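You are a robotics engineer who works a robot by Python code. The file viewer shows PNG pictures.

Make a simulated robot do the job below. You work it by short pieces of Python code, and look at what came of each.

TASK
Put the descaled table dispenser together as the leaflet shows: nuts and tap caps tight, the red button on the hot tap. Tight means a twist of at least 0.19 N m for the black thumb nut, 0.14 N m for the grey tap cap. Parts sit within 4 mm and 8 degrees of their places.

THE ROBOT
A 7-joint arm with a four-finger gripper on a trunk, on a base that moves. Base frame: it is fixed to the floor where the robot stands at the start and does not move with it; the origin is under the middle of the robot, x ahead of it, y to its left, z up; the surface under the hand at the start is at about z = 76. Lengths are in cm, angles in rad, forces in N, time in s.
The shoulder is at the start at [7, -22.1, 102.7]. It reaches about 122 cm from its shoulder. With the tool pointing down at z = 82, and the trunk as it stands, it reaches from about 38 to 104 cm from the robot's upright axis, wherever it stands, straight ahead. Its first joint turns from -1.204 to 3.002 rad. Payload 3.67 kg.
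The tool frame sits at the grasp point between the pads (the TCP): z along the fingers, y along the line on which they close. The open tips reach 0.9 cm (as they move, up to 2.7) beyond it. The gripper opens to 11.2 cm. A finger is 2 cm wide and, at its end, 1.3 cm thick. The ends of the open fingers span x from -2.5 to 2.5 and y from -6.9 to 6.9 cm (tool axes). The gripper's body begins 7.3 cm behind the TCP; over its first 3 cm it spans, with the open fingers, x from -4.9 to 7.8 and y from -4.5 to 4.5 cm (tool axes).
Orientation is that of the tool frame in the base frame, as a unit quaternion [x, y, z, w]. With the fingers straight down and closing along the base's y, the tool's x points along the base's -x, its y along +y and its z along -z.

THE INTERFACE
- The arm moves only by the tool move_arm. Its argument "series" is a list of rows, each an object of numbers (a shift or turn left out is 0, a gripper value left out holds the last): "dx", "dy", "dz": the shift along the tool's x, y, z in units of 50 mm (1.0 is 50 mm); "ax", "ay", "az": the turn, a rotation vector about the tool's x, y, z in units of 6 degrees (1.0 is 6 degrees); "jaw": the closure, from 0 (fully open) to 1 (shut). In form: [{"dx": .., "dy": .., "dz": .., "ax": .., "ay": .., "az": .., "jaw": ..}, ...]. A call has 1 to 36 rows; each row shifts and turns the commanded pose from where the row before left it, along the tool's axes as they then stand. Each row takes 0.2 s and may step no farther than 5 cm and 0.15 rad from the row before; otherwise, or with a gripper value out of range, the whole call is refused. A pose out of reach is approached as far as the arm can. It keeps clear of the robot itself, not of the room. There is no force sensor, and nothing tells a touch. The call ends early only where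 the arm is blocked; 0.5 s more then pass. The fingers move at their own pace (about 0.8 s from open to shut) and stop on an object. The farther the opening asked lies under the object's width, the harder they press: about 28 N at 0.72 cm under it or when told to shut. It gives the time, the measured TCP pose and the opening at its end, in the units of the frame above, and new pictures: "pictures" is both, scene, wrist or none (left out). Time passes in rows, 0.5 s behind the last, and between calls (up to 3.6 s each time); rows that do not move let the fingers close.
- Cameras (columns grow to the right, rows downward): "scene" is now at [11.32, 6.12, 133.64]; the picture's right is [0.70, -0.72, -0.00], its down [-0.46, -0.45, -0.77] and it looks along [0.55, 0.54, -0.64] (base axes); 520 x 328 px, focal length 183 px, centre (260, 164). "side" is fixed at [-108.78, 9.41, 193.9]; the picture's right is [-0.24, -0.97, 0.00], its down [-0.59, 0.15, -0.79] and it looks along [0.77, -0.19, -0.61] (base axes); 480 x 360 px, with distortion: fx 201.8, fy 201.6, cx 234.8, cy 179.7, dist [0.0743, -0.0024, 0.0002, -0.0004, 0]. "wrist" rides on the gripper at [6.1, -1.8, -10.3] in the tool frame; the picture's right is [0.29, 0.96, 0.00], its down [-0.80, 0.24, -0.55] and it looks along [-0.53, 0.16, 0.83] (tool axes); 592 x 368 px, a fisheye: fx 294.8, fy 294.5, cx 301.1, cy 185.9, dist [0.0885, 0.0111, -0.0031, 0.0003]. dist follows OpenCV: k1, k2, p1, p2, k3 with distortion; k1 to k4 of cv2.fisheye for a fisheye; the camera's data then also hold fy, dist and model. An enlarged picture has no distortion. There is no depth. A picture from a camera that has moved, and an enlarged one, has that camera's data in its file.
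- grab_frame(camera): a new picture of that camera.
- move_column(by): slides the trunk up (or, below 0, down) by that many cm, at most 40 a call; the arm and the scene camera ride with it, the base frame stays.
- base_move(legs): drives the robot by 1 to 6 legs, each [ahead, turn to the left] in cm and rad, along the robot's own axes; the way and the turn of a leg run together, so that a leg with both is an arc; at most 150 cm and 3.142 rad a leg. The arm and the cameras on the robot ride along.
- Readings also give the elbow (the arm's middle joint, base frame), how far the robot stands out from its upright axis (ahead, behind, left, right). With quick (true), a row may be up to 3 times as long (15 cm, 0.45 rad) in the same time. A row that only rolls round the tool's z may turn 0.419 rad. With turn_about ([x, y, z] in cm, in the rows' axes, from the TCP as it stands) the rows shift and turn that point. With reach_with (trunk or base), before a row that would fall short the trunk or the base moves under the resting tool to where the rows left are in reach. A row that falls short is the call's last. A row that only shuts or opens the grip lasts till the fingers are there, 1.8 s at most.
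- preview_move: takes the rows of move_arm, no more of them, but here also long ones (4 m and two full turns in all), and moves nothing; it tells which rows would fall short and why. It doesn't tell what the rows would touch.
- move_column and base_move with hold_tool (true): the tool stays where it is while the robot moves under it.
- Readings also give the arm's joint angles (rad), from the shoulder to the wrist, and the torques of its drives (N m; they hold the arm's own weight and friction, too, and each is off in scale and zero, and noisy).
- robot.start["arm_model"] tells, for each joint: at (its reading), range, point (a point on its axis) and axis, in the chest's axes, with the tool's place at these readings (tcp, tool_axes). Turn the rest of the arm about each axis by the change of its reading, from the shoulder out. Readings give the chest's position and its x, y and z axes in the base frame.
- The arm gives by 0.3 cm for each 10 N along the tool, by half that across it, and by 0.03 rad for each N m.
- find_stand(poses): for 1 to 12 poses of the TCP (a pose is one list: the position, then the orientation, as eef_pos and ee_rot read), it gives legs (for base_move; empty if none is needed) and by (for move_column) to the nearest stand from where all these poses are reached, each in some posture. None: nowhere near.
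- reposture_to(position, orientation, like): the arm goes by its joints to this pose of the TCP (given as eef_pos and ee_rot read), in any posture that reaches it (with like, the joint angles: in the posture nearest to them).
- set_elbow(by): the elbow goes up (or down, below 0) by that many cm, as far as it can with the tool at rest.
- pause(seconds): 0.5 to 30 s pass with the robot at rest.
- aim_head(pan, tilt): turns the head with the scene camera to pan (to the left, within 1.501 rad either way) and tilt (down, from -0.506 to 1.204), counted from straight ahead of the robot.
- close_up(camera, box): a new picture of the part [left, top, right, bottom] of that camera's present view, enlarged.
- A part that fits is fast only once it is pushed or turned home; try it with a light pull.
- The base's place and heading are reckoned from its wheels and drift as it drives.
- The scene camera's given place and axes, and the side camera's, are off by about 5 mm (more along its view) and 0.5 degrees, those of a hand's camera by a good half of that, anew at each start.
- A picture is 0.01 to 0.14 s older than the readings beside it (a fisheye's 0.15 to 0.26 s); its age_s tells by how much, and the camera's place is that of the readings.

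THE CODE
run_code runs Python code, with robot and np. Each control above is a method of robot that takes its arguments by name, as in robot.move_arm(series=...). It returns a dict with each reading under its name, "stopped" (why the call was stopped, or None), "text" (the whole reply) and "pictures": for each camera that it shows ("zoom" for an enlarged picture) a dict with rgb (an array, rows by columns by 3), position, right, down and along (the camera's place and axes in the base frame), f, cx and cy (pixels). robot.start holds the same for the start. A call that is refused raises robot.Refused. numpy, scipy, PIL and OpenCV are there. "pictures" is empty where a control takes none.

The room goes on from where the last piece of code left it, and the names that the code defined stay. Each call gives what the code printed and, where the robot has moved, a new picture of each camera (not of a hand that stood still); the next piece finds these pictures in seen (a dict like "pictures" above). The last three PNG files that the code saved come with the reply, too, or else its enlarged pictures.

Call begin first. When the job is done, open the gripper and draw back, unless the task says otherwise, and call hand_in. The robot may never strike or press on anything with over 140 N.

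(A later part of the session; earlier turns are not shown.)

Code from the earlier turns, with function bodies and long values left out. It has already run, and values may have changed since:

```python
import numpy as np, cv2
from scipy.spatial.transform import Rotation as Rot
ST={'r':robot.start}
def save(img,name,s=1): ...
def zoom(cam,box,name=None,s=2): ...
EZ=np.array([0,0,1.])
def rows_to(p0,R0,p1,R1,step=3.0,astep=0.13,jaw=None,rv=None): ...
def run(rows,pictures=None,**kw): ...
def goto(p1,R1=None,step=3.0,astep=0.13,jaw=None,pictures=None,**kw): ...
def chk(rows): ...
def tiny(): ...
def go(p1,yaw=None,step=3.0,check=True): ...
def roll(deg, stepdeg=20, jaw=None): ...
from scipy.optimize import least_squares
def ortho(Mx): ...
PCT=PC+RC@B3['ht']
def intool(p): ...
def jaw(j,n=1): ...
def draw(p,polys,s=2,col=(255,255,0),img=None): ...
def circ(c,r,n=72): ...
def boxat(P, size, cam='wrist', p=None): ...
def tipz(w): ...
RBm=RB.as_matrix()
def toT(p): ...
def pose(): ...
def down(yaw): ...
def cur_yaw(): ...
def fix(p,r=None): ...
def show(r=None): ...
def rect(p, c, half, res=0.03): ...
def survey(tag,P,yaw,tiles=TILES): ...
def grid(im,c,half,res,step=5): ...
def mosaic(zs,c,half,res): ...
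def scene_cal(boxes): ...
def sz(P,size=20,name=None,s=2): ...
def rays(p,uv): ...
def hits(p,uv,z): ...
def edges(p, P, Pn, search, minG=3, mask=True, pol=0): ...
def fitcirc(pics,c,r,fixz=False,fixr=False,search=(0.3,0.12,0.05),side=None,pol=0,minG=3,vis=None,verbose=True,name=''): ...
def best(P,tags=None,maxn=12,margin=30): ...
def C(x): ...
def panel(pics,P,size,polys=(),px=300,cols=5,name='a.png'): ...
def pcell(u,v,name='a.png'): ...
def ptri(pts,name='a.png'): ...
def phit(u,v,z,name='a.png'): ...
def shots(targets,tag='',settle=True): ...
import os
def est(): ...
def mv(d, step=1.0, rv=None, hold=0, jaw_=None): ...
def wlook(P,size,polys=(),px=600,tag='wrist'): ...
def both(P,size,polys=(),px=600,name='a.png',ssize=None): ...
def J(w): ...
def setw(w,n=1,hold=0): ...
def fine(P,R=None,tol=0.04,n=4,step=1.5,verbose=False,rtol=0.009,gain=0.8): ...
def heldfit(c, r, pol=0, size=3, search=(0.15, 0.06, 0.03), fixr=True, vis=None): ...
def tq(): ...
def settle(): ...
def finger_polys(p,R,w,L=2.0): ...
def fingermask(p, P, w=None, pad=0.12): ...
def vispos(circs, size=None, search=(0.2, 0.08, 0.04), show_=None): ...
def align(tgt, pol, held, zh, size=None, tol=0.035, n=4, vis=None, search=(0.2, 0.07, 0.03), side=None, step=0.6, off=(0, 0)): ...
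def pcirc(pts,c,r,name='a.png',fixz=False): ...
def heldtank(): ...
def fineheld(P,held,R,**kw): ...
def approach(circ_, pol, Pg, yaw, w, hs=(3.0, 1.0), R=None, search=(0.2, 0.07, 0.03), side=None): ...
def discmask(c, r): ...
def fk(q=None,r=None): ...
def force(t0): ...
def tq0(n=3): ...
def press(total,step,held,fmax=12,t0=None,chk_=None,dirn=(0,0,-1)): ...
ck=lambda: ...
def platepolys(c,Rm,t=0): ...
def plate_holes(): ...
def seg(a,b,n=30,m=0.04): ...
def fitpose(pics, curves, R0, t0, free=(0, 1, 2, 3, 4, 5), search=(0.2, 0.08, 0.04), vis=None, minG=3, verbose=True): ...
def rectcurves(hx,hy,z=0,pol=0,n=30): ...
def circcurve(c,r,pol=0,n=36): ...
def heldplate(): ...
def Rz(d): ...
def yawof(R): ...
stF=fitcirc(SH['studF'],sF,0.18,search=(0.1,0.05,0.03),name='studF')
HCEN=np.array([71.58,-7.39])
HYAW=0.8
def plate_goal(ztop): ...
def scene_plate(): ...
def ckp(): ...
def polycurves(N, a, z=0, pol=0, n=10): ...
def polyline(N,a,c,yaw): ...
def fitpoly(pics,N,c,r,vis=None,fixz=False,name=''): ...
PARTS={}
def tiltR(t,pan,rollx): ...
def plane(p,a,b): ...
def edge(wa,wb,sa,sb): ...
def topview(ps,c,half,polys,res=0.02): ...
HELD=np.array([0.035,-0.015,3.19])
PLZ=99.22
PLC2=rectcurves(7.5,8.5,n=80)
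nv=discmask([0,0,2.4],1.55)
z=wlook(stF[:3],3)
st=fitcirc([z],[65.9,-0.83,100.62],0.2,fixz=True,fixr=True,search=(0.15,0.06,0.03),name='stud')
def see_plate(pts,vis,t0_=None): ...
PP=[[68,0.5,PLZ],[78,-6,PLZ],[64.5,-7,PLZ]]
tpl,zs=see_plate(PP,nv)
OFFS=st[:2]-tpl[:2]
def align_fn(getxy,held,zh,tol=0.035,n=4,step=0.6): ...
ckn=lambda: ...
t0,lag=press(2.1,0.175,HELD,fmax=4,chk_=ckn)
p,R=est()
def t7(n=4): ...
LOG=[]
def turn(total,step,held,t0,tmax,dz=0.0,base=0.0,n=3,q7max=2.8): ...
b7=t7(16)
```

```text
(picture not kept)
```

```python
def holeshot():
    w=intool(robot.grab_frame(camera='wrist')['pictures']['wrist']);z=intool(zoom('wrist',boxat([0,0,1.9],3.4,p=w)));return z
tiny();h1=holeshot()
turn(165,15,HELD,t0,0.2,dz=0.005,base=b7,q7max=2.6);print(force(t0));h2=holeshot()
save(np.hstack([h1['rgb'],h2['rgb']]).astype(float).__mul__(1.8).clip(0,255),'a.png')
```

```text
a 15 yaw 60.2 T 0.035 [65.943 -0.965 99.528] w 2.36 q7 0.386
  a 30 yaw 45.2 T -0.041 [65.951 -0.955 99.446] w 2.36 q7 0.644
  a 45 yaw 30.1 T -0.058 [65.95  -1.029 99.504] w 2.36 q7 0.904
  a 60 yaw 15.4 T -0.011 [65.912 -0.91  99.486] w 2.36 q7 1.161
  a 75 yaw 0.4 T -0.041 [65.917 -0.941 99.457] w 2.36 q7 1.419
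  a 90 yaw -14.9 T -0.015 [65.876 -0.908 99.526] w 2.36 q7 1.679
  a 105 yaw -30.0 T -0.061 [65.882 -0.893 99.444] w 2.36 q7 1.941
  a 120 yaw -44.9 T 0.005 [65.899 -0.866 99.461] w 2.36 q7 2.197
  a 135 yaw -59.8 T -0.078 [65.899 -0.905 99.379] w 2.36 q7 2.452
  a 150 yaw -74.8 T -0.038 [65.862 -0.898 99.332] w 2.36 q7 2.709
[-0.889  1.07   4.24 ]
at 501 s; pictures: scene, wrist, side, t.png, a.png
```

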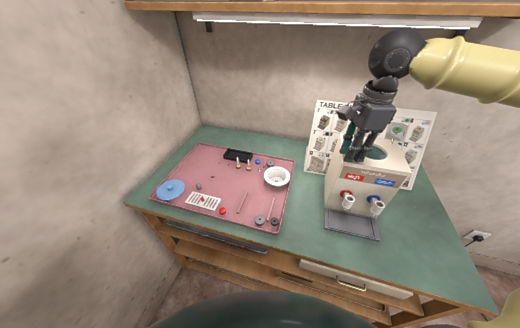

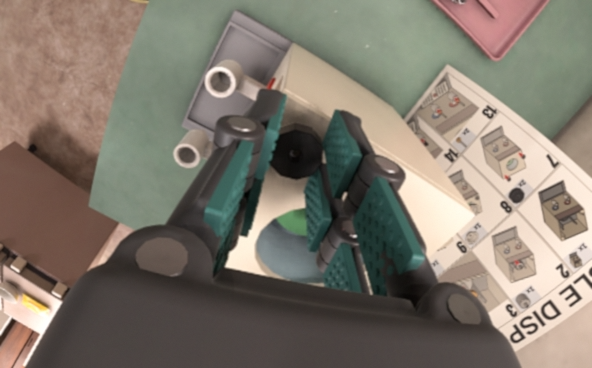

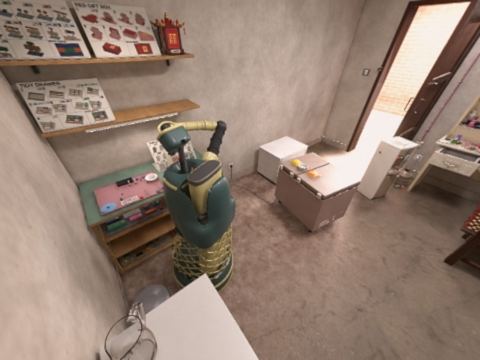

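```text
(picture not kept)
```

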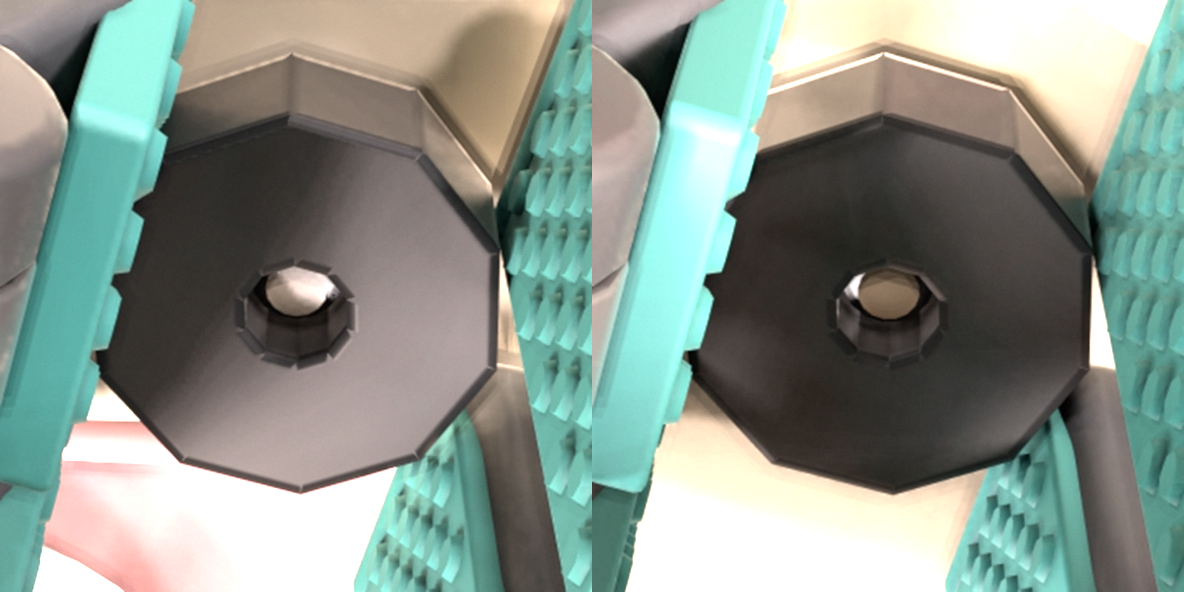

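```python
tiny();mv([0,0,0.28],0.15);settle();print('pull',force(t0),est()[0]+est()[1].apply(HELD));mv([0,0,-0.15],0.15)
def regrip(deg,wo,wc,centre=None,held=None):
    setw(wo,1,0);roll(-deg,18)
    if centre is not None: centre()
    setw(wc,3,1)
def centre_nut(zt=1.687,r=0.385):
    for i in range(2):
        settle();x,_=heldfit([0.04,-0.015,zt],r,size=4,pol=1,fixr=False);d=np.r_[x[:2]-[0.04,-0.015],0];print('  centre',d,x[3])
        if np.abs(d).max()<0.05: break
        run([dict(dx=d[0]/5*0.85,dy=d[1]/5*0.85)])
regrip(288,3.6,1.95,centre_nut);show();mv([0,0,-0.1]);b7=t7(12);print(b7,force(t0))
done=turn(285,15,HELD,t0,0.2,dz=0.006,base=b7,q7max=2.6);print(done,force(t0))
```

```text
pull [-0.036 -1.609 -6.142] [65.858 -0.895 99.337]
  centre [-0.022 -0.032  0.   ] 0.38364133203240014
t 509.7 T [ 65.836  -0.864 102.66 ] yaw 213.2 z [ 0.004 -0.002 -1.   ] w 2.41 q [ 2.04   1.222  1.567  2.271 -1.162 -1.798 -2.255] stop None
-0.06583333333333334 [-1.87   2.583  1.197]
  a 15 yaw 198.3 T 0.046 [65.887 -0.831 99.45 ] w 2.41 q7 -1.997
  a 30 yaw 183.3 T 0.073 [65.892 -0.852 99.396] w 2.41 q7 -1.738
  a 45 yaw 168.3 T 0.023 [65.858 -0.839 99.424] w 2.41 q7 -1.484
  a 60 yaw 153.2 T 0.009 [65.924 -0.845 99.387] w 2.41 q7 -1.22
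  a 75 yaw 138.2 T 0.053 [65.942 -0.845 99.364] w 2.41 q7 -0.965
  a 90 yaw 123.0 T 0.029 [65.944 -0.873 99.328] w 2.41 q7 -0.705
  a 105 yaw 108.0 T -0.081 [65.908 -0.867 99.439] w 2.41 q7 -0.44
  a 120 yaw 93.2 T 0.006 [65.906 -0.848 99.389] w 2.41 q7 -0.188
  a 135 yaw 78.4 T 0.006 [65.872 -0.89  99.377] w 2.41 q7 0.07
  a 150 yaw 63.3 T 0.103 [65.868 -0.86  99.433] w 2.41 q7 0.328
  a 165 yaw 48.3 T 0.003 [65.913 -0.878 99.363] w 2.41 q7 0.592
  a 180 yaw 33.4 T 0.013 [65.885 -0.85  99.352] w 2.41 q7 0.848
  a 195 yaw 18.2 T -0.021 [65.89  -0.882 99.354] w 2.41 q7 1.11
  a 210 yaw 3.3 T 0.036 [65.796 -0.873 99.293] w 2.43 q7 1.363
  a 225 yaw -12.0 T 0.006 [65.9   -0.871 99.371] w 2.43 q7 1.63
  a 240 yaw -27.1 T 0.043 [65.853 -0.859 99.34 ] w 2.37 q7 1.888
  a 255 yaw -41.9 T -0.027 [65.886 -0.855 99.357] w 2.37 q7 2.145
  a 270 yaw -56.7 T 0.033 [65.852 -0.825 99.248] w 2.37 q7 2.396
  a 285 yaw -71.9 T -0.014 [65.898 -0.867 99.289] w 2.37 q7 2.66
False [-1.444  1.038  2.136]
at 548 s; pictures: scene, wrist, side, t.png
```

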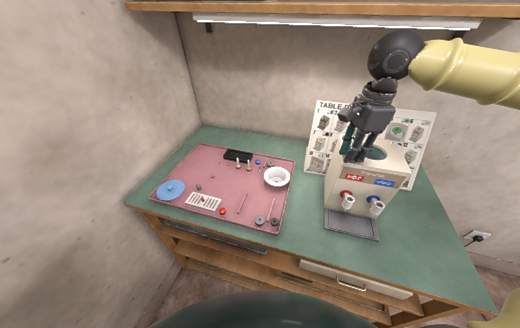

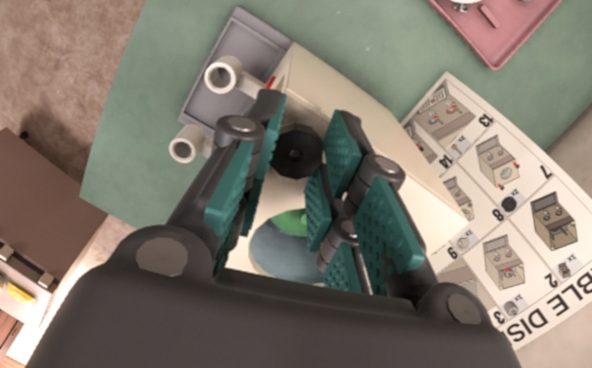

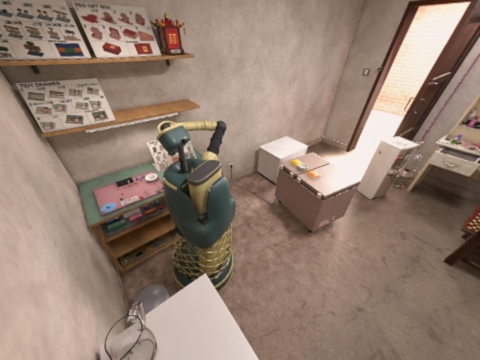

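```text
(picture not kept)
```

```python
def turn(total,step,held,t0,tmax,dz=0.0,base=0.0,n=3,q7max=2.8,quiet=False):
    a=0
    while a<total-1e-6:
        r=run([dict(az=step/12,dz=dz/10)]*2);a+=step;T=t7(n)-base
        if abs(T)>tmax*0.7: T=t7(12)-base
        p,R=est();h=p+R.apply(held);LOG.append((cur_yaw(),T,*h));end=abs(T)>tmax or bool(r['stopped'])
        if not quiet or end or abs(T)>0.08: print('  a %.0f yaw %.1f T %.3f'%(a,cur_yaw(),T),h,'w',ST['r']['gripper_width'],'q7',ST['r']['joint angles'][6])
        if end: return True
        if ST['r']['joint angles'][6]>q7max: break
    print('  end a %.0f yaw %.1f'%(a,cur_yaw()),h);return False
tiny();regrip(288,3.6,1.95,centre_nut);mv([0,0,-0.05]);b7=-0.05
done=turn(280,10,HELD,t0,0.12,dz=0.004,base=b7,q7max=2.6,quiet=True);print(done,force(t0));h1=holeshot();save(h1['rgb'].astype(float).__mul__(1.8).clip(0,255),'a.png',0.7)
```

```text
centre [-0.079 -0.033  0.   ] 0.35193086574211446
  centre [ 0.015 -0.035  0.   ] 0.38505120965411893
  end a 280 yaw -63.7 [65.85  -0.892 99.268]
False [ 1.945  2.204 -0.308]
at 604 s; pictures: scene, wrist, side, t.png, a.png
```

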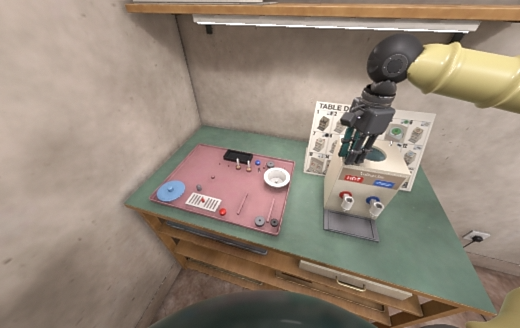

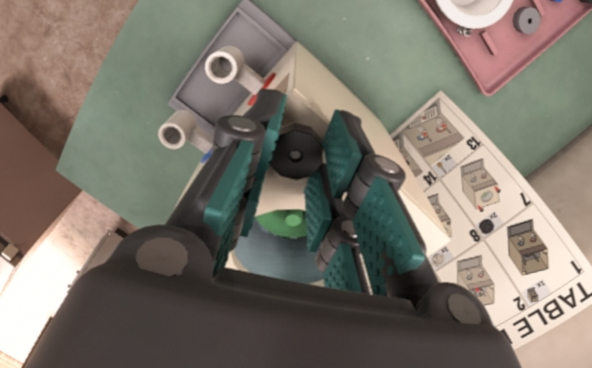

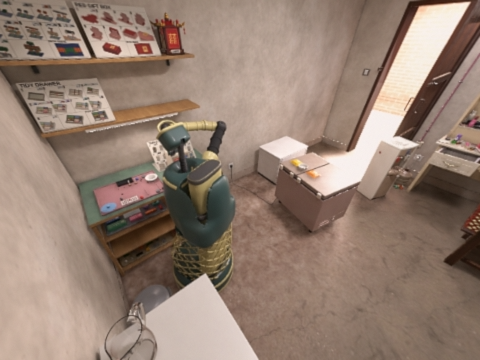

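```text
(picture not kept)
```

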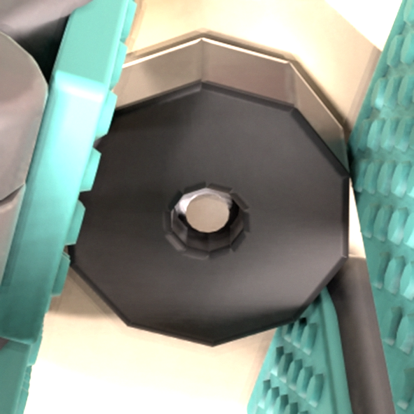

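```python
tiny();regrip(288,3.6,1.95,centre_nut);mv([0,0,-0.05])
done=turn(280,10,HELD,t0,0.12,dz=0.003,base=b7,q7max=2.6,quiet=True);print(done,force(t0));h1=holeshot();save(h1['rgb'].astype(float).__mul__(1.8).clip(0,255),'a.png',0.7)
print(np.round([l[1] for l in LOG[-28:]],2))
```

```text
centre [0.065 0.018 0.   ] 0.3861021171730804
  centre [-0.067  0.006  0.   ] 0.32851529158216264
  end a 280 yaw -55.9 [65.779 -0.885 99.266]
False [ 2.804  1.097 -1.172]
[ 0.06 -0.04 -0.02 -0.04  0.07  0.03 -0.03  0.01 -0.02 -0.07  0.02  0.    0.02 -0.04  0.01 -0.02  0.03 -0.01  0.02 -0.01  0.04 -0.02  0.02  0.01 -0.02 -0.03
 -0.05 -0.07]
at 660 s; pictures: scene, wrist, side, t.png, a.png
```

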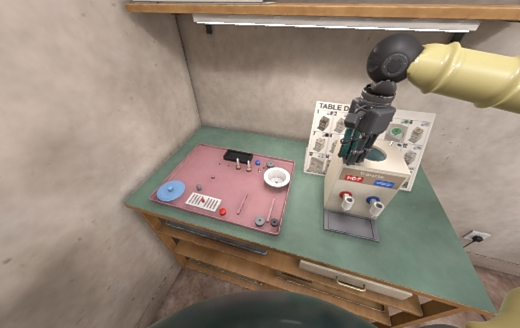

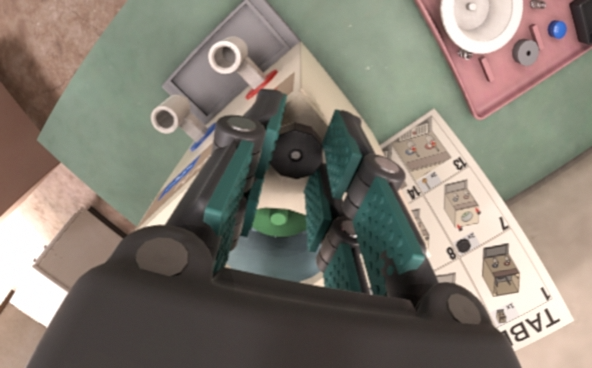

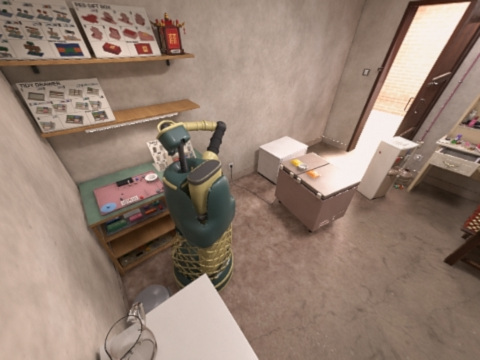

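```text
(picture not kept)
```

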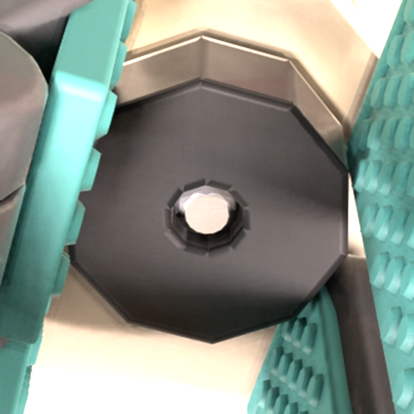

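```python
def studdepth(zt):
    z=holeshot();y=fitpoly([z],10,[0.04,-0.015,zt],1.22,fixz=True,vis=lambda p,P:np.abs(P[:,1])<0.95,name='nut')
    s=fitcirc([z],[y[0]+0.03,y[1],zt],0.2,fixz=True,search=(0.06,0.03),verbose=False)
    o=PCT;d=s[:3]-o;k=((y[:2]-o[:2])@d[:2])/(d[:2]@d[:2]);print('stud below top',o[2]+k*d[2]-zt,'r',s[3]);return z,y,s
tiny();studdepth(1.687);regrip(288,3.6,1.95,centre_nut);mv([0,0,-0.05])
done=turn(280,10,HELD,t0,0.12,dz=0.003,base=b7,q7max=2.6,quiet=True);print(done,force(t0));z,y,s=studdepth(1.687)
save(draw(z,[C(s),polyline(10,y[3],y[:3],y[4])],0.7).astype(float).__mul__(1.8).clip(0,255),'a.png')
print(np.round([l[1] for l in LOG[-28:]],2))
```

```text
nut [ 0.025 -0.011  3.825  1.288 -0.987] cost 2.6 inl 0.94
stud below top 0.08730327735413757 r 0.2076774694973664
  centre [-0.012  0.021  0.   ] 0.3247246469269092
  a 110 yaw 122.5 T -0.083 [65.945 -0.935 99.253] w 2.35 q7 -0.689
  end a 280 yaw -48.0 [65.91  -0.896 99.206]
False [ 2.703  1.933 -1.156]
nut [  0.029  -0.011 118.326   1.289  -1.443] cost 1.0 inl 0.98
stud below top -0.01751746109559771 r 0.19775547875804964
[ 0.02 -0.02 -0.    0.06  0.03 -0.01  0.04  0.01 -0.03  0.03 -0.08 -0.   -0.02  0.04 -0.   -0.04  0.03  0.03 -0.02  0.03 -0.06 -0.03 -0.01  0.06  0.02 -0.01
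 -0.03 -0.02]
at 720 s; pictures: scene, wrist, side, t.png, a.png
```

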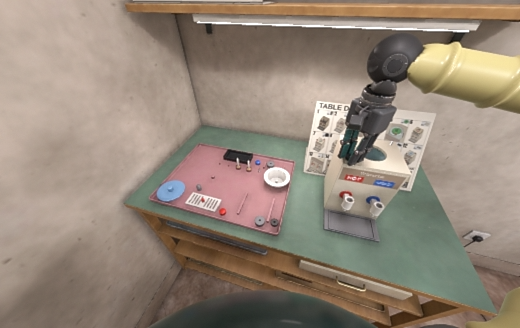

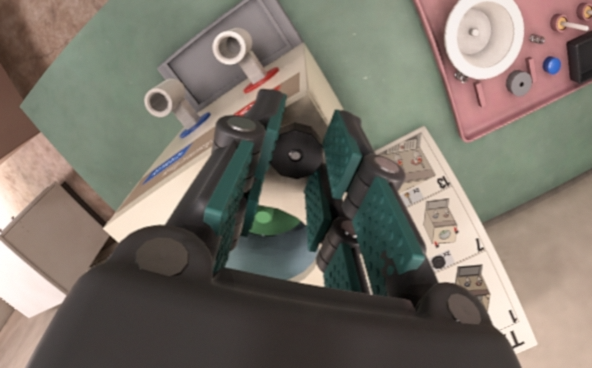

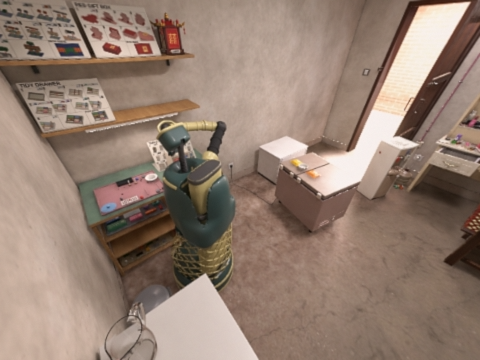

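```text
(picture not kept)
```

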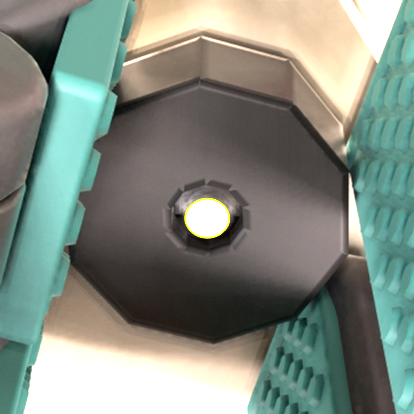

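```python
tiny();setw(5.0);roll(-36,18);settle();show()
P=np.array([65.89,-0.86,99.9]);s=sz(P,5);z=wlook(P,4)
polys=[circ([65.89,-0.86,99.22],1.29),circ([65.89,-0.86,100.7],1.29)]
a=panel([s,z],P,4.5,px=600,name=None);b=panel([s,z],P,4.5,polys,px=600,name=None);save(np.vstack([a,b]),'a.png')
```

```text
t 722.4 T [ 65.757  -0.895 102.38 ] yaw -11.9 z [ 0.003 -0.005 -1.   ] w 4.99 q [ 2.311  1.208  1.251  2.276 -1.136 -1.7    1.63 ] stop None
at 722 s; pictures: scene, wrist, side, t.png, a.png
```

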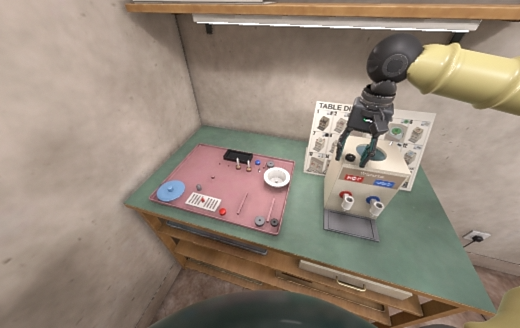

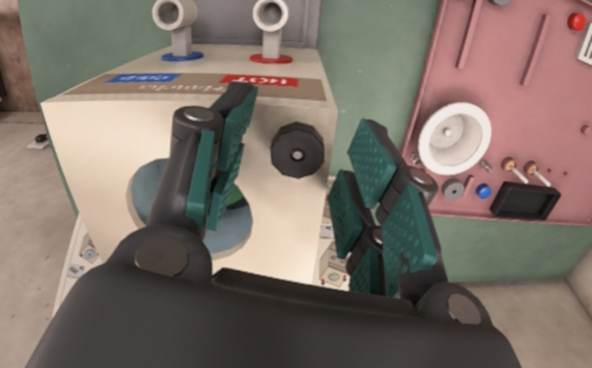

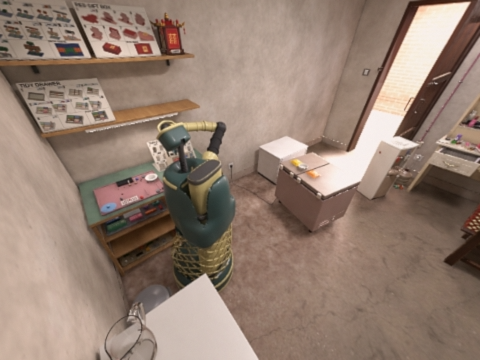

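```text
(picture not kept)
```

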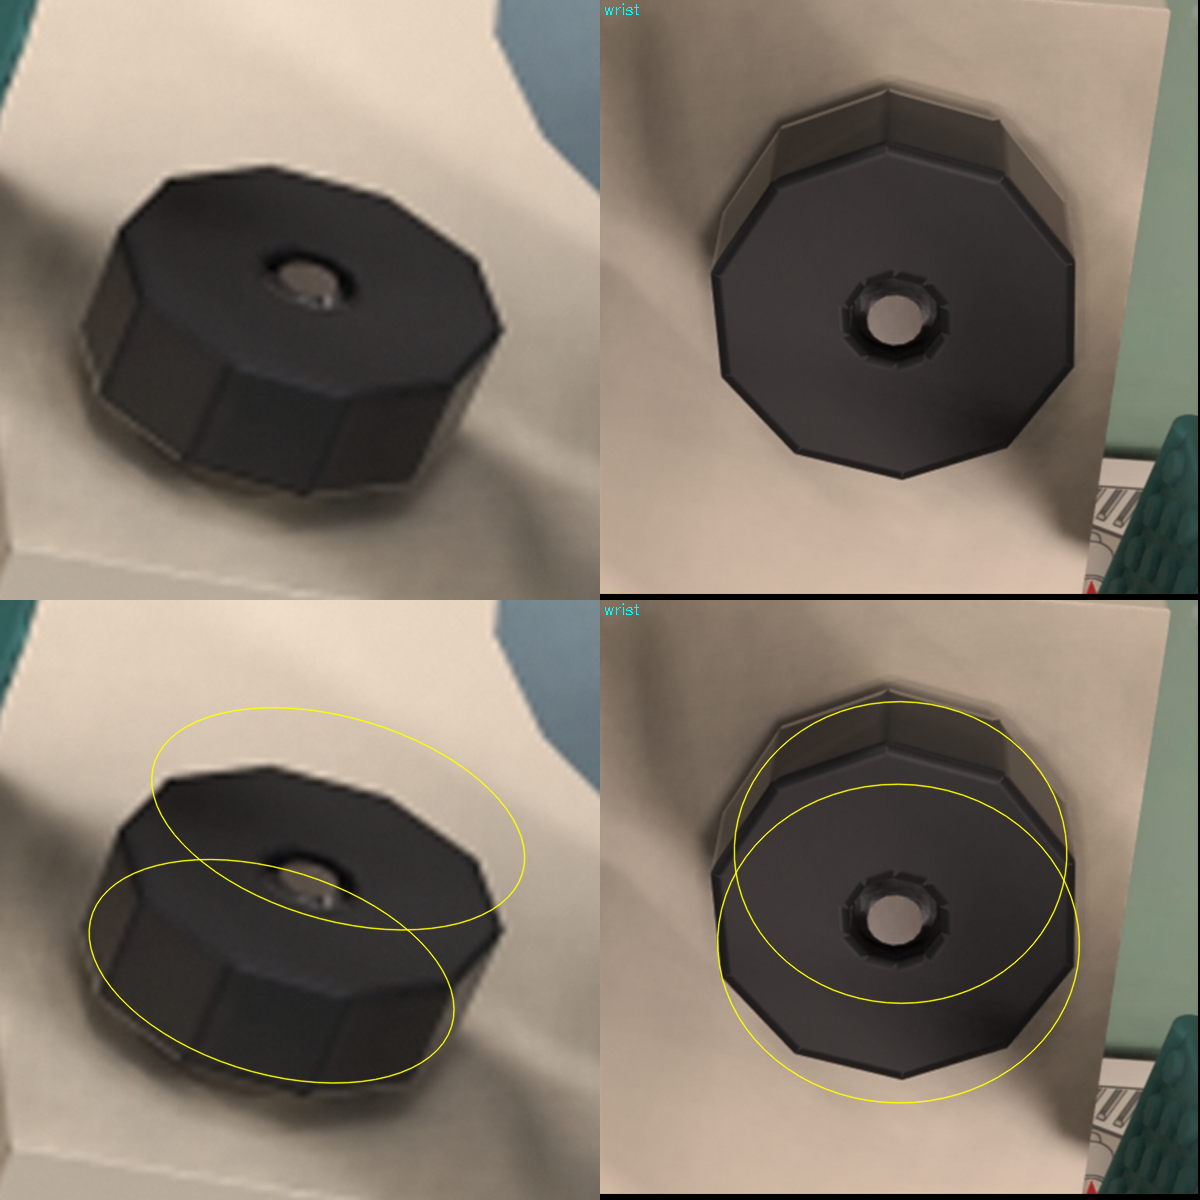

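```python
tiny();print(ST['r']['trunk travel left (down, up)'],ST['r']['chest position'])
SB=[[305,95,375,140],[385,100,440,150],[300,130,345,180],[390,140,440,195],[325,165,400,215]]
SP,SR,z=scene_cal(SB);print(SP,z['position'])
s=sz(P,5);s2=sz([53.8,17,77.2],5)
y=fitpoly([s],10,[65.89,-0.86,100.65],1.29,fixz=True,name='nut')
pl=[polyline(10,1.29,[y[0],y[1],zz],y[4]) for zz in(100.65,99.45)]
nb=PARTS['nutB'];y2=fitpoly([s2],10,[nb[0],nb[1],77.88],1.29,fixz=True,name='nutB')
pl2=[polyline(10,1.29,[y2[0],y2[1],zz],y2[4]) for zz in(77.88,76.68,76.4)]
im=np.hstack([panel([s],P,4.5,pl,px=600,name=None),panel([s2],[53.8,17,77.2],4.5,pl2,px=600,name=None)]);save(255*(im/255.)**0.6,'a.png')
```

```text
[-47.9, 36.1] [4.01, 11.44, 103.32]
380 341 0.30266501028139076 [ 0.006  0.003 -0.     0.483  0.408 -0.002] tray inl 0
[ 21.629  13.404 133.668] [ 21.146  12.996 133.67 ]
nut [    66.052     -0.8   -22654.154      1.3      -10.957] cost 10.1 inl 0.84
nutB [     53.879      17.12  -101078.235       1.266      -1.55 ] cost 14.4 inl 0.73
at 722 s; pictures: t.png, a.png
```

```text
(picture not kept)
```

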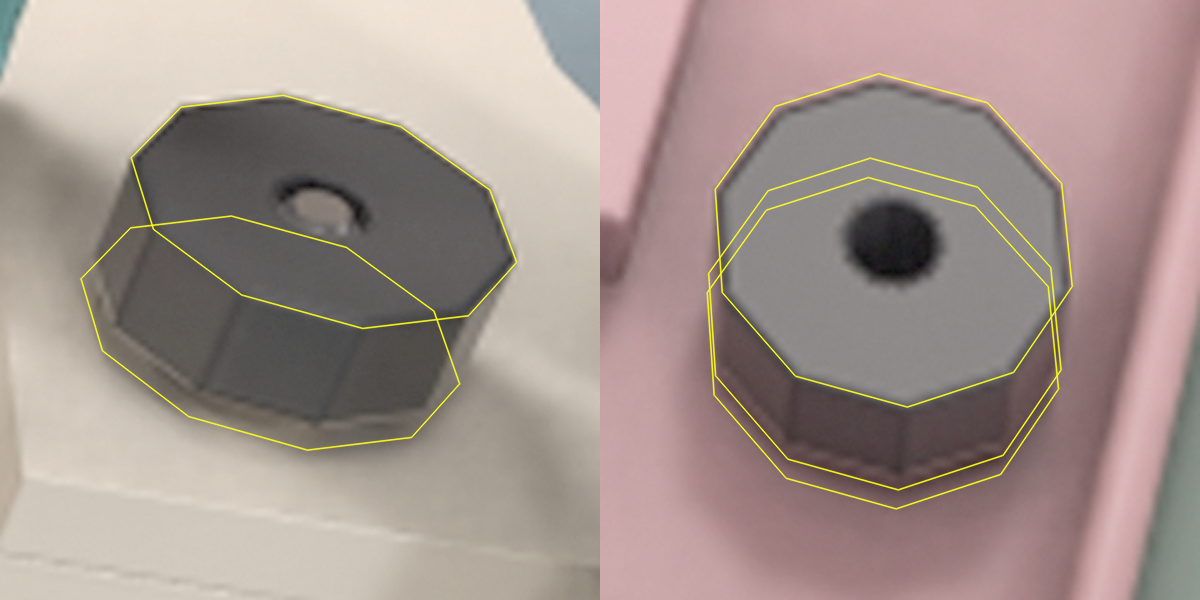

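```python
tiny();roll(-252,18);centre_nut();setw(1.95,3,1);mv([0,0,-0.05]);studdepth(1.687)
done=turn(280,10,HELD,t0,0.12,dz=0.003,base=b7,q7max=2.6,quiet=True);print(done,force(t0));z,y,s=studdepth(1.687)
print(np.round([l[1] for l in LOG[-28:]],2));show()
```

```text
centre [ 0.086 -0.026  0.   ] 0.3235907930564315
  centre [0.025 0.013 0.   ] 0.3238737047916577
nut [ 0.073 -0.014 -5.106  1.285 -1.267] cost 6.2 inl 0.76
stud below top -0.008321415732155613 r 0.19710561051079123
  a 120 yaw 120.5 T 0.114 [65.954 -0.911 99.094] w 2.45 q7 -0.653
  a 140 yaw 100.3 T 0.131 [65.961 -0.936 99.075] w 2.42 q7 -0.309
True [-0.51  -1.765  0.762]
nut [   0.003   -0.026 -519.29     1.292   15.855] cost 7.6 inl 0.77
stud below top -0.0067306079940550045 r 0.19944106084636004
[-0.   -0.04  0.03  0.03 -0.02  0.03 -0.06 -0.03 -0.01  0.06  0.02 -0.01 -0.03 -0.02  0.08  0.05  0.    0.01  0.08  0.06  0.06  0.04  0.06  0.07  0.06  0.11
  0.07  0.13]
t 809.1 T [ 65.899  -0.945 102.3  ] yaw 100.3 z [ 0.002  0.001 -1.   ] w 2.42 q [ 2.187  1.218  1.393  2.272 -1.148 -1.74  -0.309] stop None
at 809 s; pictures: scene, wrist, side, t.png
```

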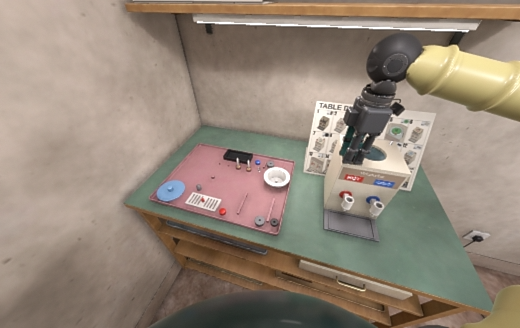

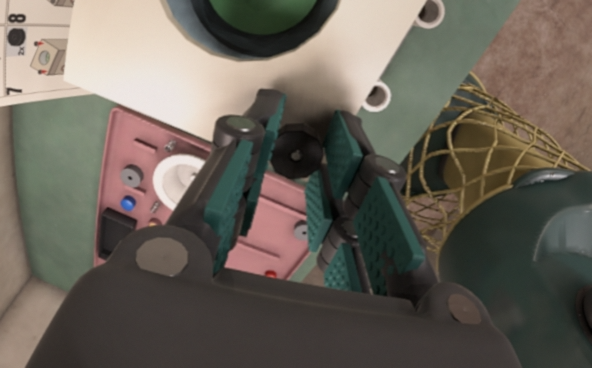

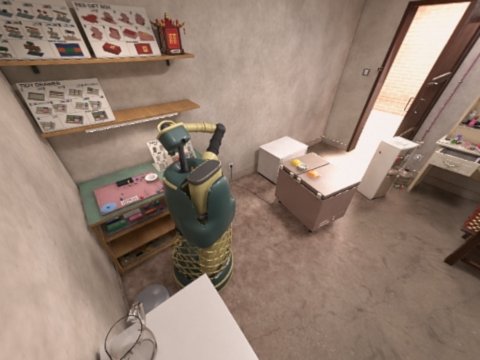

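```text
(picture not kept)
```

```python
def nutang(zt=1.6,N=10,a=1.29,c=(0.03,-0.015),lim=0.95):
    z=holeshot();E=[]
    x=fitcirc([z],[c[0],c[1],zt],a+0.02,fixz=True,fixr=True,search=(0.15,0.08),vis=lambda p,P:(np.abs(P[:,1])<lim)&(P[:,0]<0.0),verbose=False)
    P=circ(x[:3],x[3],240)[:-1];uv,ok=edges(z,P,x[:3]+(P-x[:3])*1.05,0.09,pol=1);ok&=(np.abs(P[:,1])<lim)&(P[:,0]<0)
    Q0=hits(z,uv[ok],zt)[:,:2]
    def f(y):
        Q=Q0-y[:2];an=np.arctan2(Q[:,1],Q[:,0])-y[2];return np.r_[np.linalg.norm(Q,axis=1)*np.cos((an+np.pi/N)%(2*np.pi/N)-np.pi/N)-a,0.5*(y[1]-c[1])]
    s=min((least_squares(f,np.r_[x[:2],a0],loss='cauchy',f_scale=0.01) for a0 in np.arange(6)*np.pi/3/N),key=lambda s:s.cost)
    rel=(np.degrees(s.x[2])+180/N)%(360/N)-180/N;return rel,(cur_yaw()-rel)%(360/N),(np.abs(s.fun)<0.015).mean()
tiny();setw(3.2);b7=t7(16);print('base',b7,nutang());roll(-16);print(nutang());jaw(1.0);settle();print(nutang(),ST['r']['gripper_width'],t7(8)-b7)
for i in range(8):
    run([dict(az=2/6)]*2);T0=tq()[6]-b7;T=t7(10)-b7;print(i,'yaw %.1f'%cur_yaw(),'T0 %.2f T %.3f'%(T0,T),np.round(nutang(),2),ST['r']['gripper_width'])
    if T>0.27: break
```

```text
base -0.055625 (np.float64(11.653620964196165), np.float64(16.640684285990133), np.float64(0.746031746031746))
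(np.float64(-7.568484109898861), np.float64(15.720631279940491), np.float64(1.0))
(np.float64(-4.353625868427763), np.float64(12.721259197904033), np.float64(1.0)) 2.4 0.091875
0 yaw 112.5 T0 0.30 T 0.113 [-4.25  8.7   1.  ] 2.4
1 yaw 108.3 T0 0.25 T 0.108 [-4.44  4.78  1.  ] 2.4
2 yaw 104.5 T0 0.35 T 0.137 [-4.95  1.49  1.  ] 2.4
3 yaw 100.3 T0 0.25 T 0.148 [-5.48 33.78  0.78] 2.4
4 yaw 96.5 T0 0.31 T 0.182 [-5.4  29.9   0.86] 2.4
5 yaw 92.5 T0 0.29 T 0.124 [-5.68 26.17  0.92] 2.4
6 yaw 88.1 T0 0.29 T 0.154 [-6.59 22.69  0.95] 2.37
7 yaw 84.2 T0 0.31 T 0.155 [-6.82 18.97  1.  ] 2.39
at 865 s; pictures: scene, wrist, side, t.png
```

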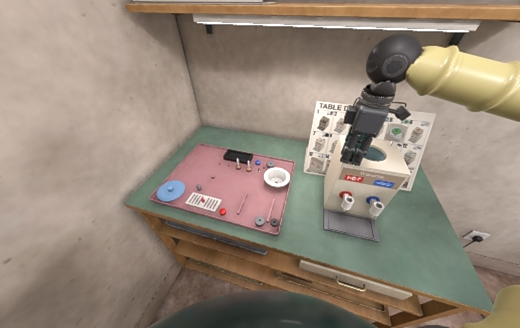

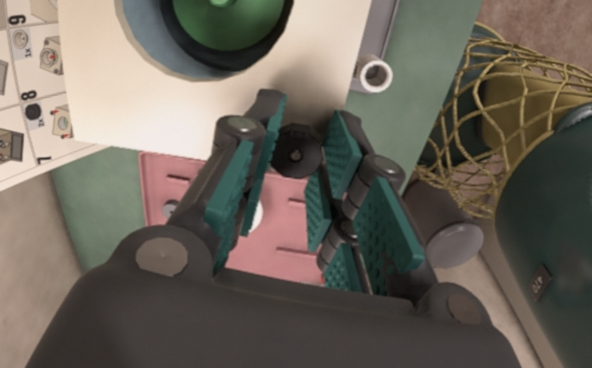

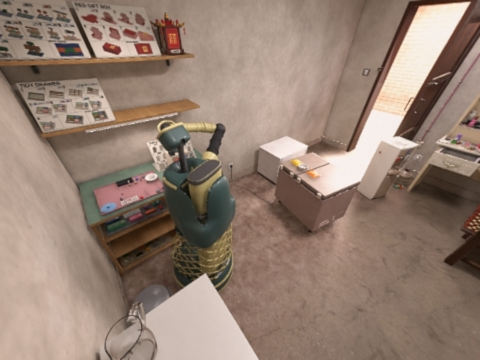

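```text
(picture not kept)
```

```python
def series(n=8):
    out=[tq()[6]]
    for i in range(n-1): settle();out.append(tq()[6])
    return np.array(out)
tiny();A=[]
for i in range(2):
    run([dict(az=2/6)]*2);A.append(series(12)-b7);print(np.round(A[-1],2),np.round(nutang(),2))
setw(3.4);print('open',nutang());F=[]
for i in range(8):
    run([dict(az=2/6)]*2);F.append(series(4)-b7)
print('free',np.round(np.mean(F,0),3),np.round(np.std(F,0),3),np.round(np.array(F)[:,0],2))
print(nutang());show()
```

```text
[0.49 0.15 0.08 0.15 0.14 0.15 0.11 0.1  0.22 0.13 0.15 0.07] [-7.22 15.53  1.  ]
[0.42 0.2  0.13 0.12 0.15 0.04 0.18 0.18 0.08 0.08 0.03 0.19] [-8.04 12.52  1.  ]
open (np.float64(-8.006915133869839), np.float64(12.48487014194798), np.float64(1.0))
free [-0.076 -0.008 -0.001  0.007] [0.09  0.073 0.05  0.041] [-0.13  0.09 -0.08 -0.25 -0.08 -0.03 -0.03 -0.06]
(np.float64(-4.3345607669992035), np.float64(12.564393926995045), np.float64(0.9841269841269841))
t 895.9 T [ 65.94   -0.876 102.34 ] yaw 44.2 z [ 0.    -0.002 -1.   ] w 3.44 q [ 2.253  1.211  1.319  2.271 -1.14  -1.721  0.661] stop None
at 896 s; pictures: scene, wrist, side, t.png
```

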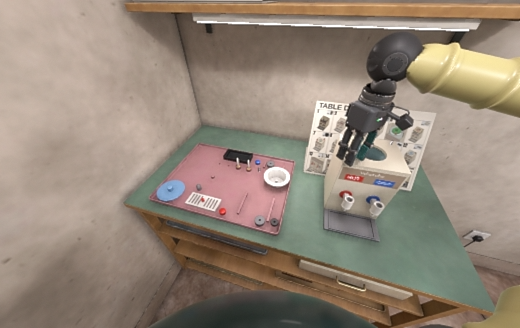

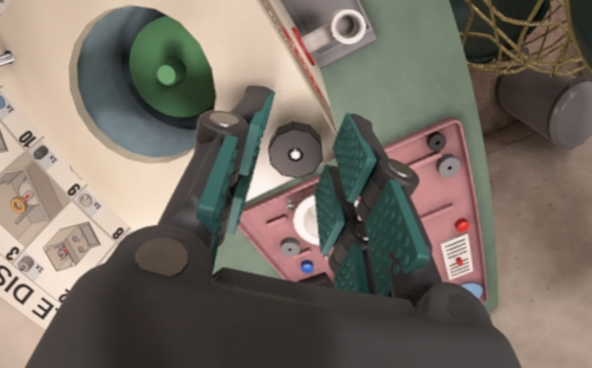

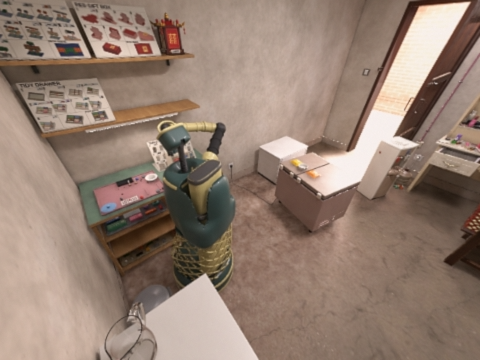

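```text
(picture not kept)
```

```python
tiny();mv([0,0,4],1);go([58,16,104],60)
def ahead_of(P):
    r=ST['r'];x,y,h=r['robot x, y, heading'];d=RBm@np.array([np.cos(h),np.sin(h),0]);return (np.array(P)-RBm@np.array([x,y,0]))@d
hd=np.radians(21.25);hv=np.array([np.cos(hd),np.sin(hd),0]);t=np.radians(28)
p0,R0=pose();Rb=Rot.from_rotvec(np.cross([0,0,-1.],-hv)*t)*down(21);rows=rows_to(p0,R0,[55,22,94],Rb)
if chk(rows): run(rows)
P,pts,axs=fk();print('wrist',pts[5],'stands out',ST['r']['stands out'],'beyond wrist',ST['r']['stands out'][0]-ahead_of(pts[5]),'axis6',axs[5],'fore',axs[4]);show()
s=sz(pts[5]-[0,0,4],40,'a.png',1.5)
```

```text
wrist [ 64.625  25.707 113.537] stands out [65.3, 28.0, 30.0, 59.0] beyond wrist 6.556673764641118 axis6 [ 0.889  0.046 -0.455] fore [-0.164  0.961 -0.222]
t 900.9 T [54.995 21.853 94.09 ] yaw 21.1 z [-0.442 -0.165 -0.882] w 3.44 q [ 2.077  0.635  1.227  2.114 -0.749 -1.464  1.29 ] stop None
at 901 s; pictures: scene, wrist, side, t.png, a.png
```

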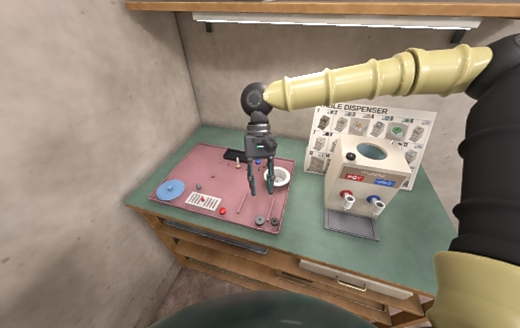

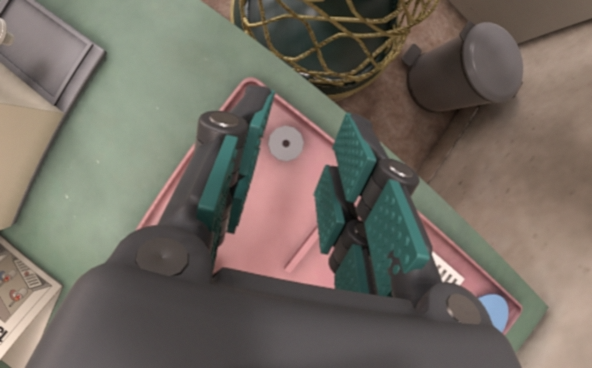

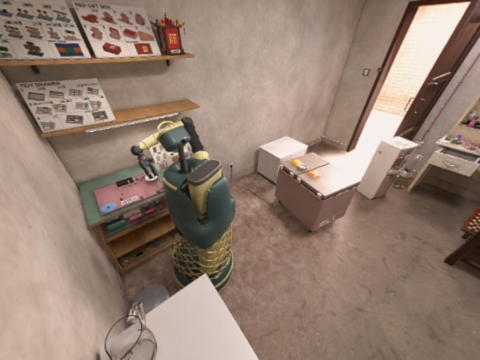

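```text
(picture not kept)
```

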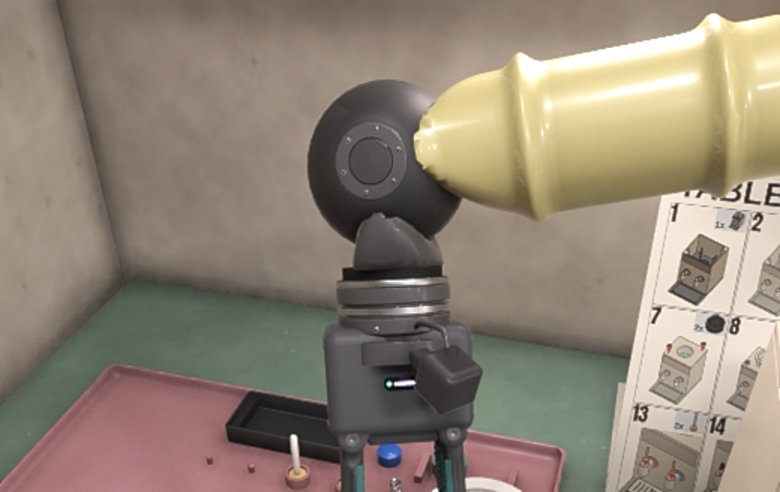

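```python
tiny()
def lean(yaw,t):
    # t>0: the far pair (tool -x) is the lower one; the hand leans that way
    R=down(yaw);a=np.radians(yaw);h=np.array([np.cos(a),np.sin(a),0]);return Rot.from_rotvec(np.cross(EZ,h)*np.radians(t))*R
Rn_=lean(88.4,18);print(Rn_.apply([0,0,1]),Rn_.apply([1,0,0]))
nB=np.array([53.80,17.02,77.88,0.36])
Pg=np.array([53.83,18.0,76.85])-Rn_.apply([-2.5,0,tipz(2.8)]);print(Pg)
go([55,18,88],88);setw(3.1);goto(Pg+[0,0,4],Rn_);fine(Pg+[0,0,2.5],Rn_,tol=0.1,n=2)
p,R=vispos([(nB,1,None)]);z=wlook(nB[:3],9)
panel([z],nB[:3],9,[C(nB)]+finger_polys(Pg+z['tp']-p,R,3.1),px=500);show()
```

```text
[-0.009 -0.309 -0.951] [-0.027 -0.951  0.309]
[53.787 16.457 80.189]
fine 1 err [0.062 0.06  0.059] rot [-1.964  4.95   2.478]
vispos [[53.724 16.47  82.63 ]] reading [53.699 16.41  82.63 ]
t 906.0 T [53.736 16.349 82.56 ] yaw 88.2 z [-0.004 -0.307 -0.952] w 3.12 q [ 1.953  0.609  1.211  2.361 -1.293 -1.538  0.482] stop None
at 906 s; pictures: scene, wrist, side, t.png, a.png
```

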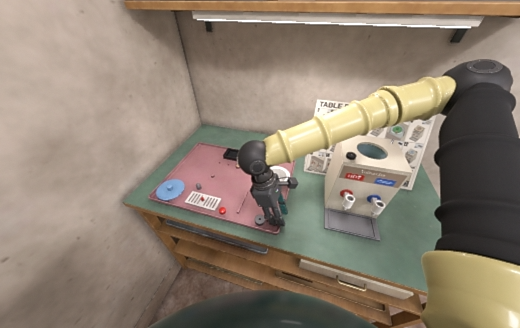

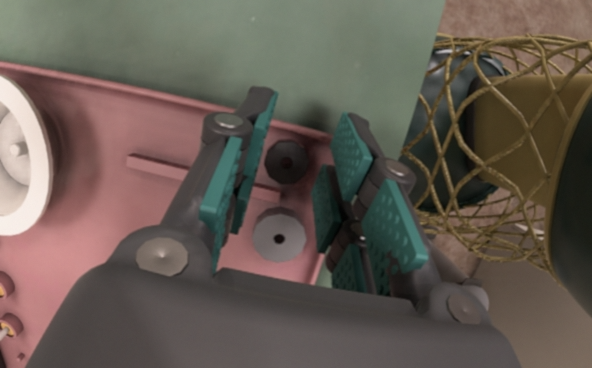

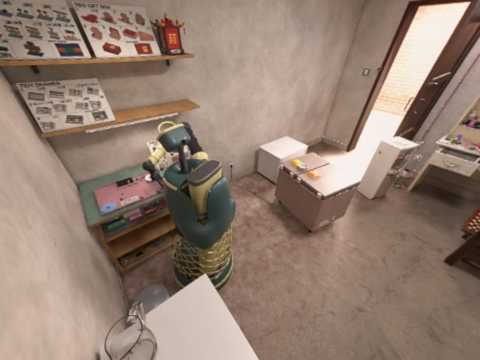

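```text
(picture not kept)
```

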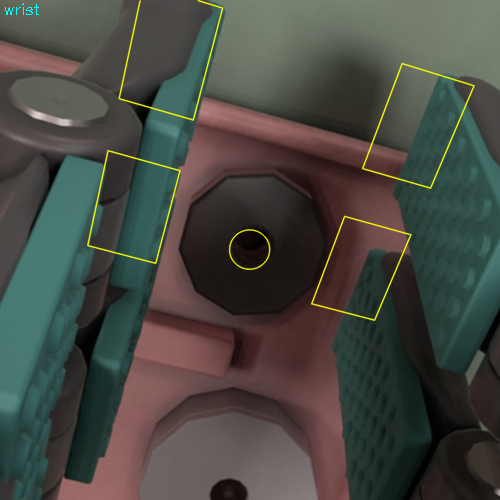

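```python
tiny();nBo=np.array([53.80,17.02,77.88,1.32]);t0=tq0()
p,R=vispos([(nBo,0,None)],search=(0.15,0.08));mv(Pg+[0,0,1.0]-p,0.4)
p,R=vispos([(nBo,0,None)],search=(0.15,0.08));mv(Pg-p,0.2);print(force(t0))
p,R=vispos([(nBo,0,None)],search=(0.15,0.08));print(p-Pg,force(t0))
setw(1.7,5,2);show();settle();p,R=est();zrel=77.88-p[2]
def heldworld(held,r,search=(0.15,0.06,0.03),size=4,vis=None,pol=0,fixr=False):
    z=wlook(pose()[0]+pose()[1].apply(held),size);c=z['tp']+z['tR']@held
    x=fitcirc([z],c,r,fixz=True,fixr=fixr,search=search,vis=vis,pol=pol,verbose=False);return z['tR'].T@(x[:3]-z['tp']),x,z
top=R.inv().apply(nBo[:3]-p);h0,x,z0=heldworld(top,1.32,vis=fingermask,fixr=True,search=(0.15,0.08));print(top,h0)
mv([0,0,3],0.5);settle();h1,x,z=heldworld(h0,1.32,vis=fingermask,fixr=True,search=(0.15,0.08));print(h1,force(t0))
im=panel([z],x[:3],4,[C(x)],px=500,name=None);save(255*(im/255.)**0.6,'a.png')
```

```text
vispos [[53.758 16.503 82.63 ]] reading [53.708 16.406 82.63 ]
vispos [[53.771 16.349 81.222]] reading [53.724 16.276 81.222]
[-0.221 -0.694  4.494]
vispos [[53.838 16.426 80.273]] reading [53.785 16.447 80.273]
[ 0.051 -0.031  0.084] [-0.5    0.189  4.16 ]
t 912.9 T [53.702 16.472 80.28 ] yaw 88.3 z [-0.007 -0.306 -0.952] w 2.55 q [ 1.92   0.602  1.183  2.36  -1.34  -1.517  0.489] stop None
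[-1.273 -0.059  2.073] [-1.251  0.044  2.08 ]
[-1.21  -0.042  2.094] [-0.111  0.343 -0.453]
at 916 s; pictures: scene, wrist, side, t.png, a.png
```

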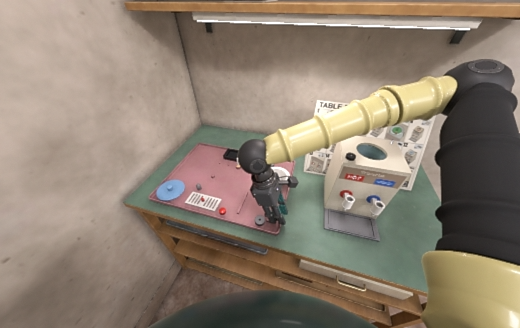

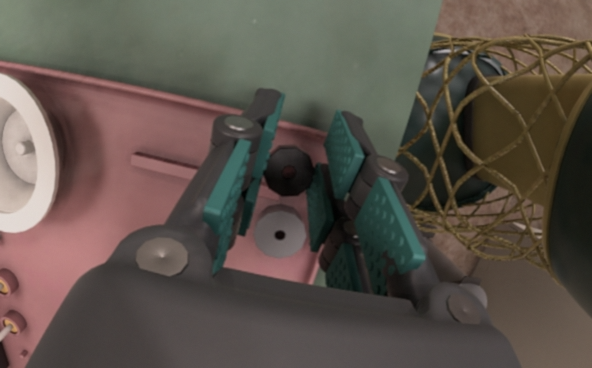

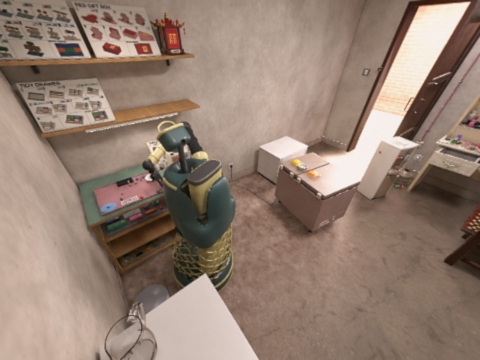

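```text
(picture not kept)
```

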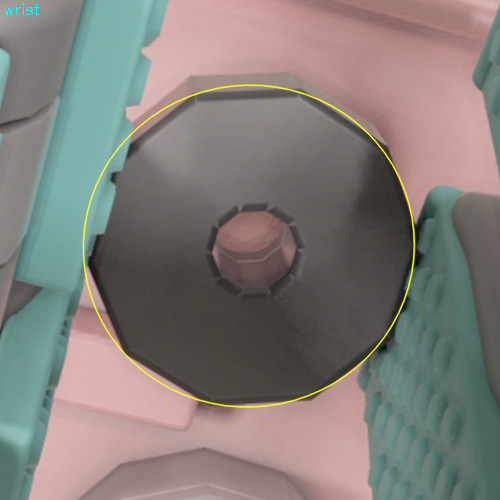

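```python
tiny();panel([z],x[:3],4,px=500,name='q.png');hx=phit(255.5,250,x[2],'q.png');os.remove('q.png');TOP=z['tR'].T@(hx-z['tp']);HELD=TOP+z['tR'].T@np.array([0,0,-1.45]);print(TOP,HELD)
def path(pts,step=3.0,check=True):
    p0,R0=pose();rows=[]
    for P,R in pts: rows+=rows_to(p0,R0,P,R,step);p0,R0=np.array(P,float),R
    if check and not chk(rows): raise RuntimeError('preview')
    return run(rows)
Rb=lean(180,18)
path([([57,16,92],Rn_),([66,14,107],lean(130,18)),([72,-2,107.5],Rb),(np.array([77.28,-13.92,103.8])-Rb.apply(HELD),Rb)]);show();settle();print(fk()[1][5])
z=wlook([77.28,-13.92,100.6],5);panel([z],[77.28,-13.92,100.6],5,[circ([77.28,-13.92,100.62],0.2)],px=450);
```

```text
[-1.198 -0.001  2.097] [-1.645  0.003  3.477]
t 920.5 T [ 77.636 -13.9   107.62 ] yaw 179.8 z [ 0.308 -0.004 -0.951] w 2.55 q [ 2.426  1.398  1.229  2.131 -1.466 -1.778 -2.07 ] stop None
[ 71.    -13.926 128.544]
at 921 s; pictures: scene, wrist, side, t.png, a.png
```

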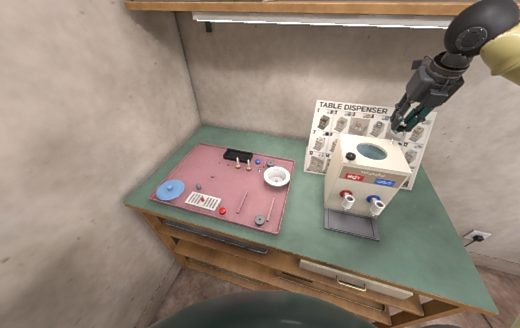

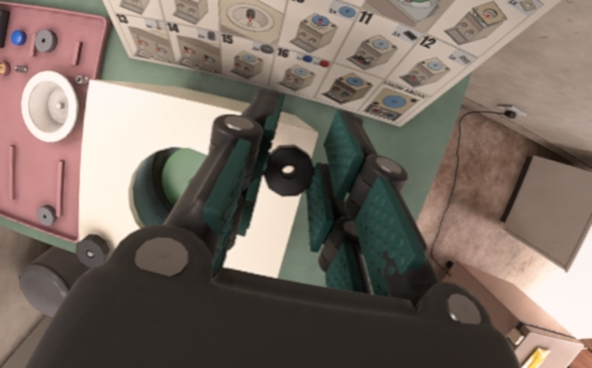

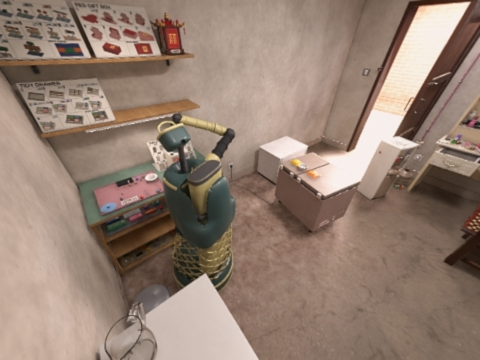

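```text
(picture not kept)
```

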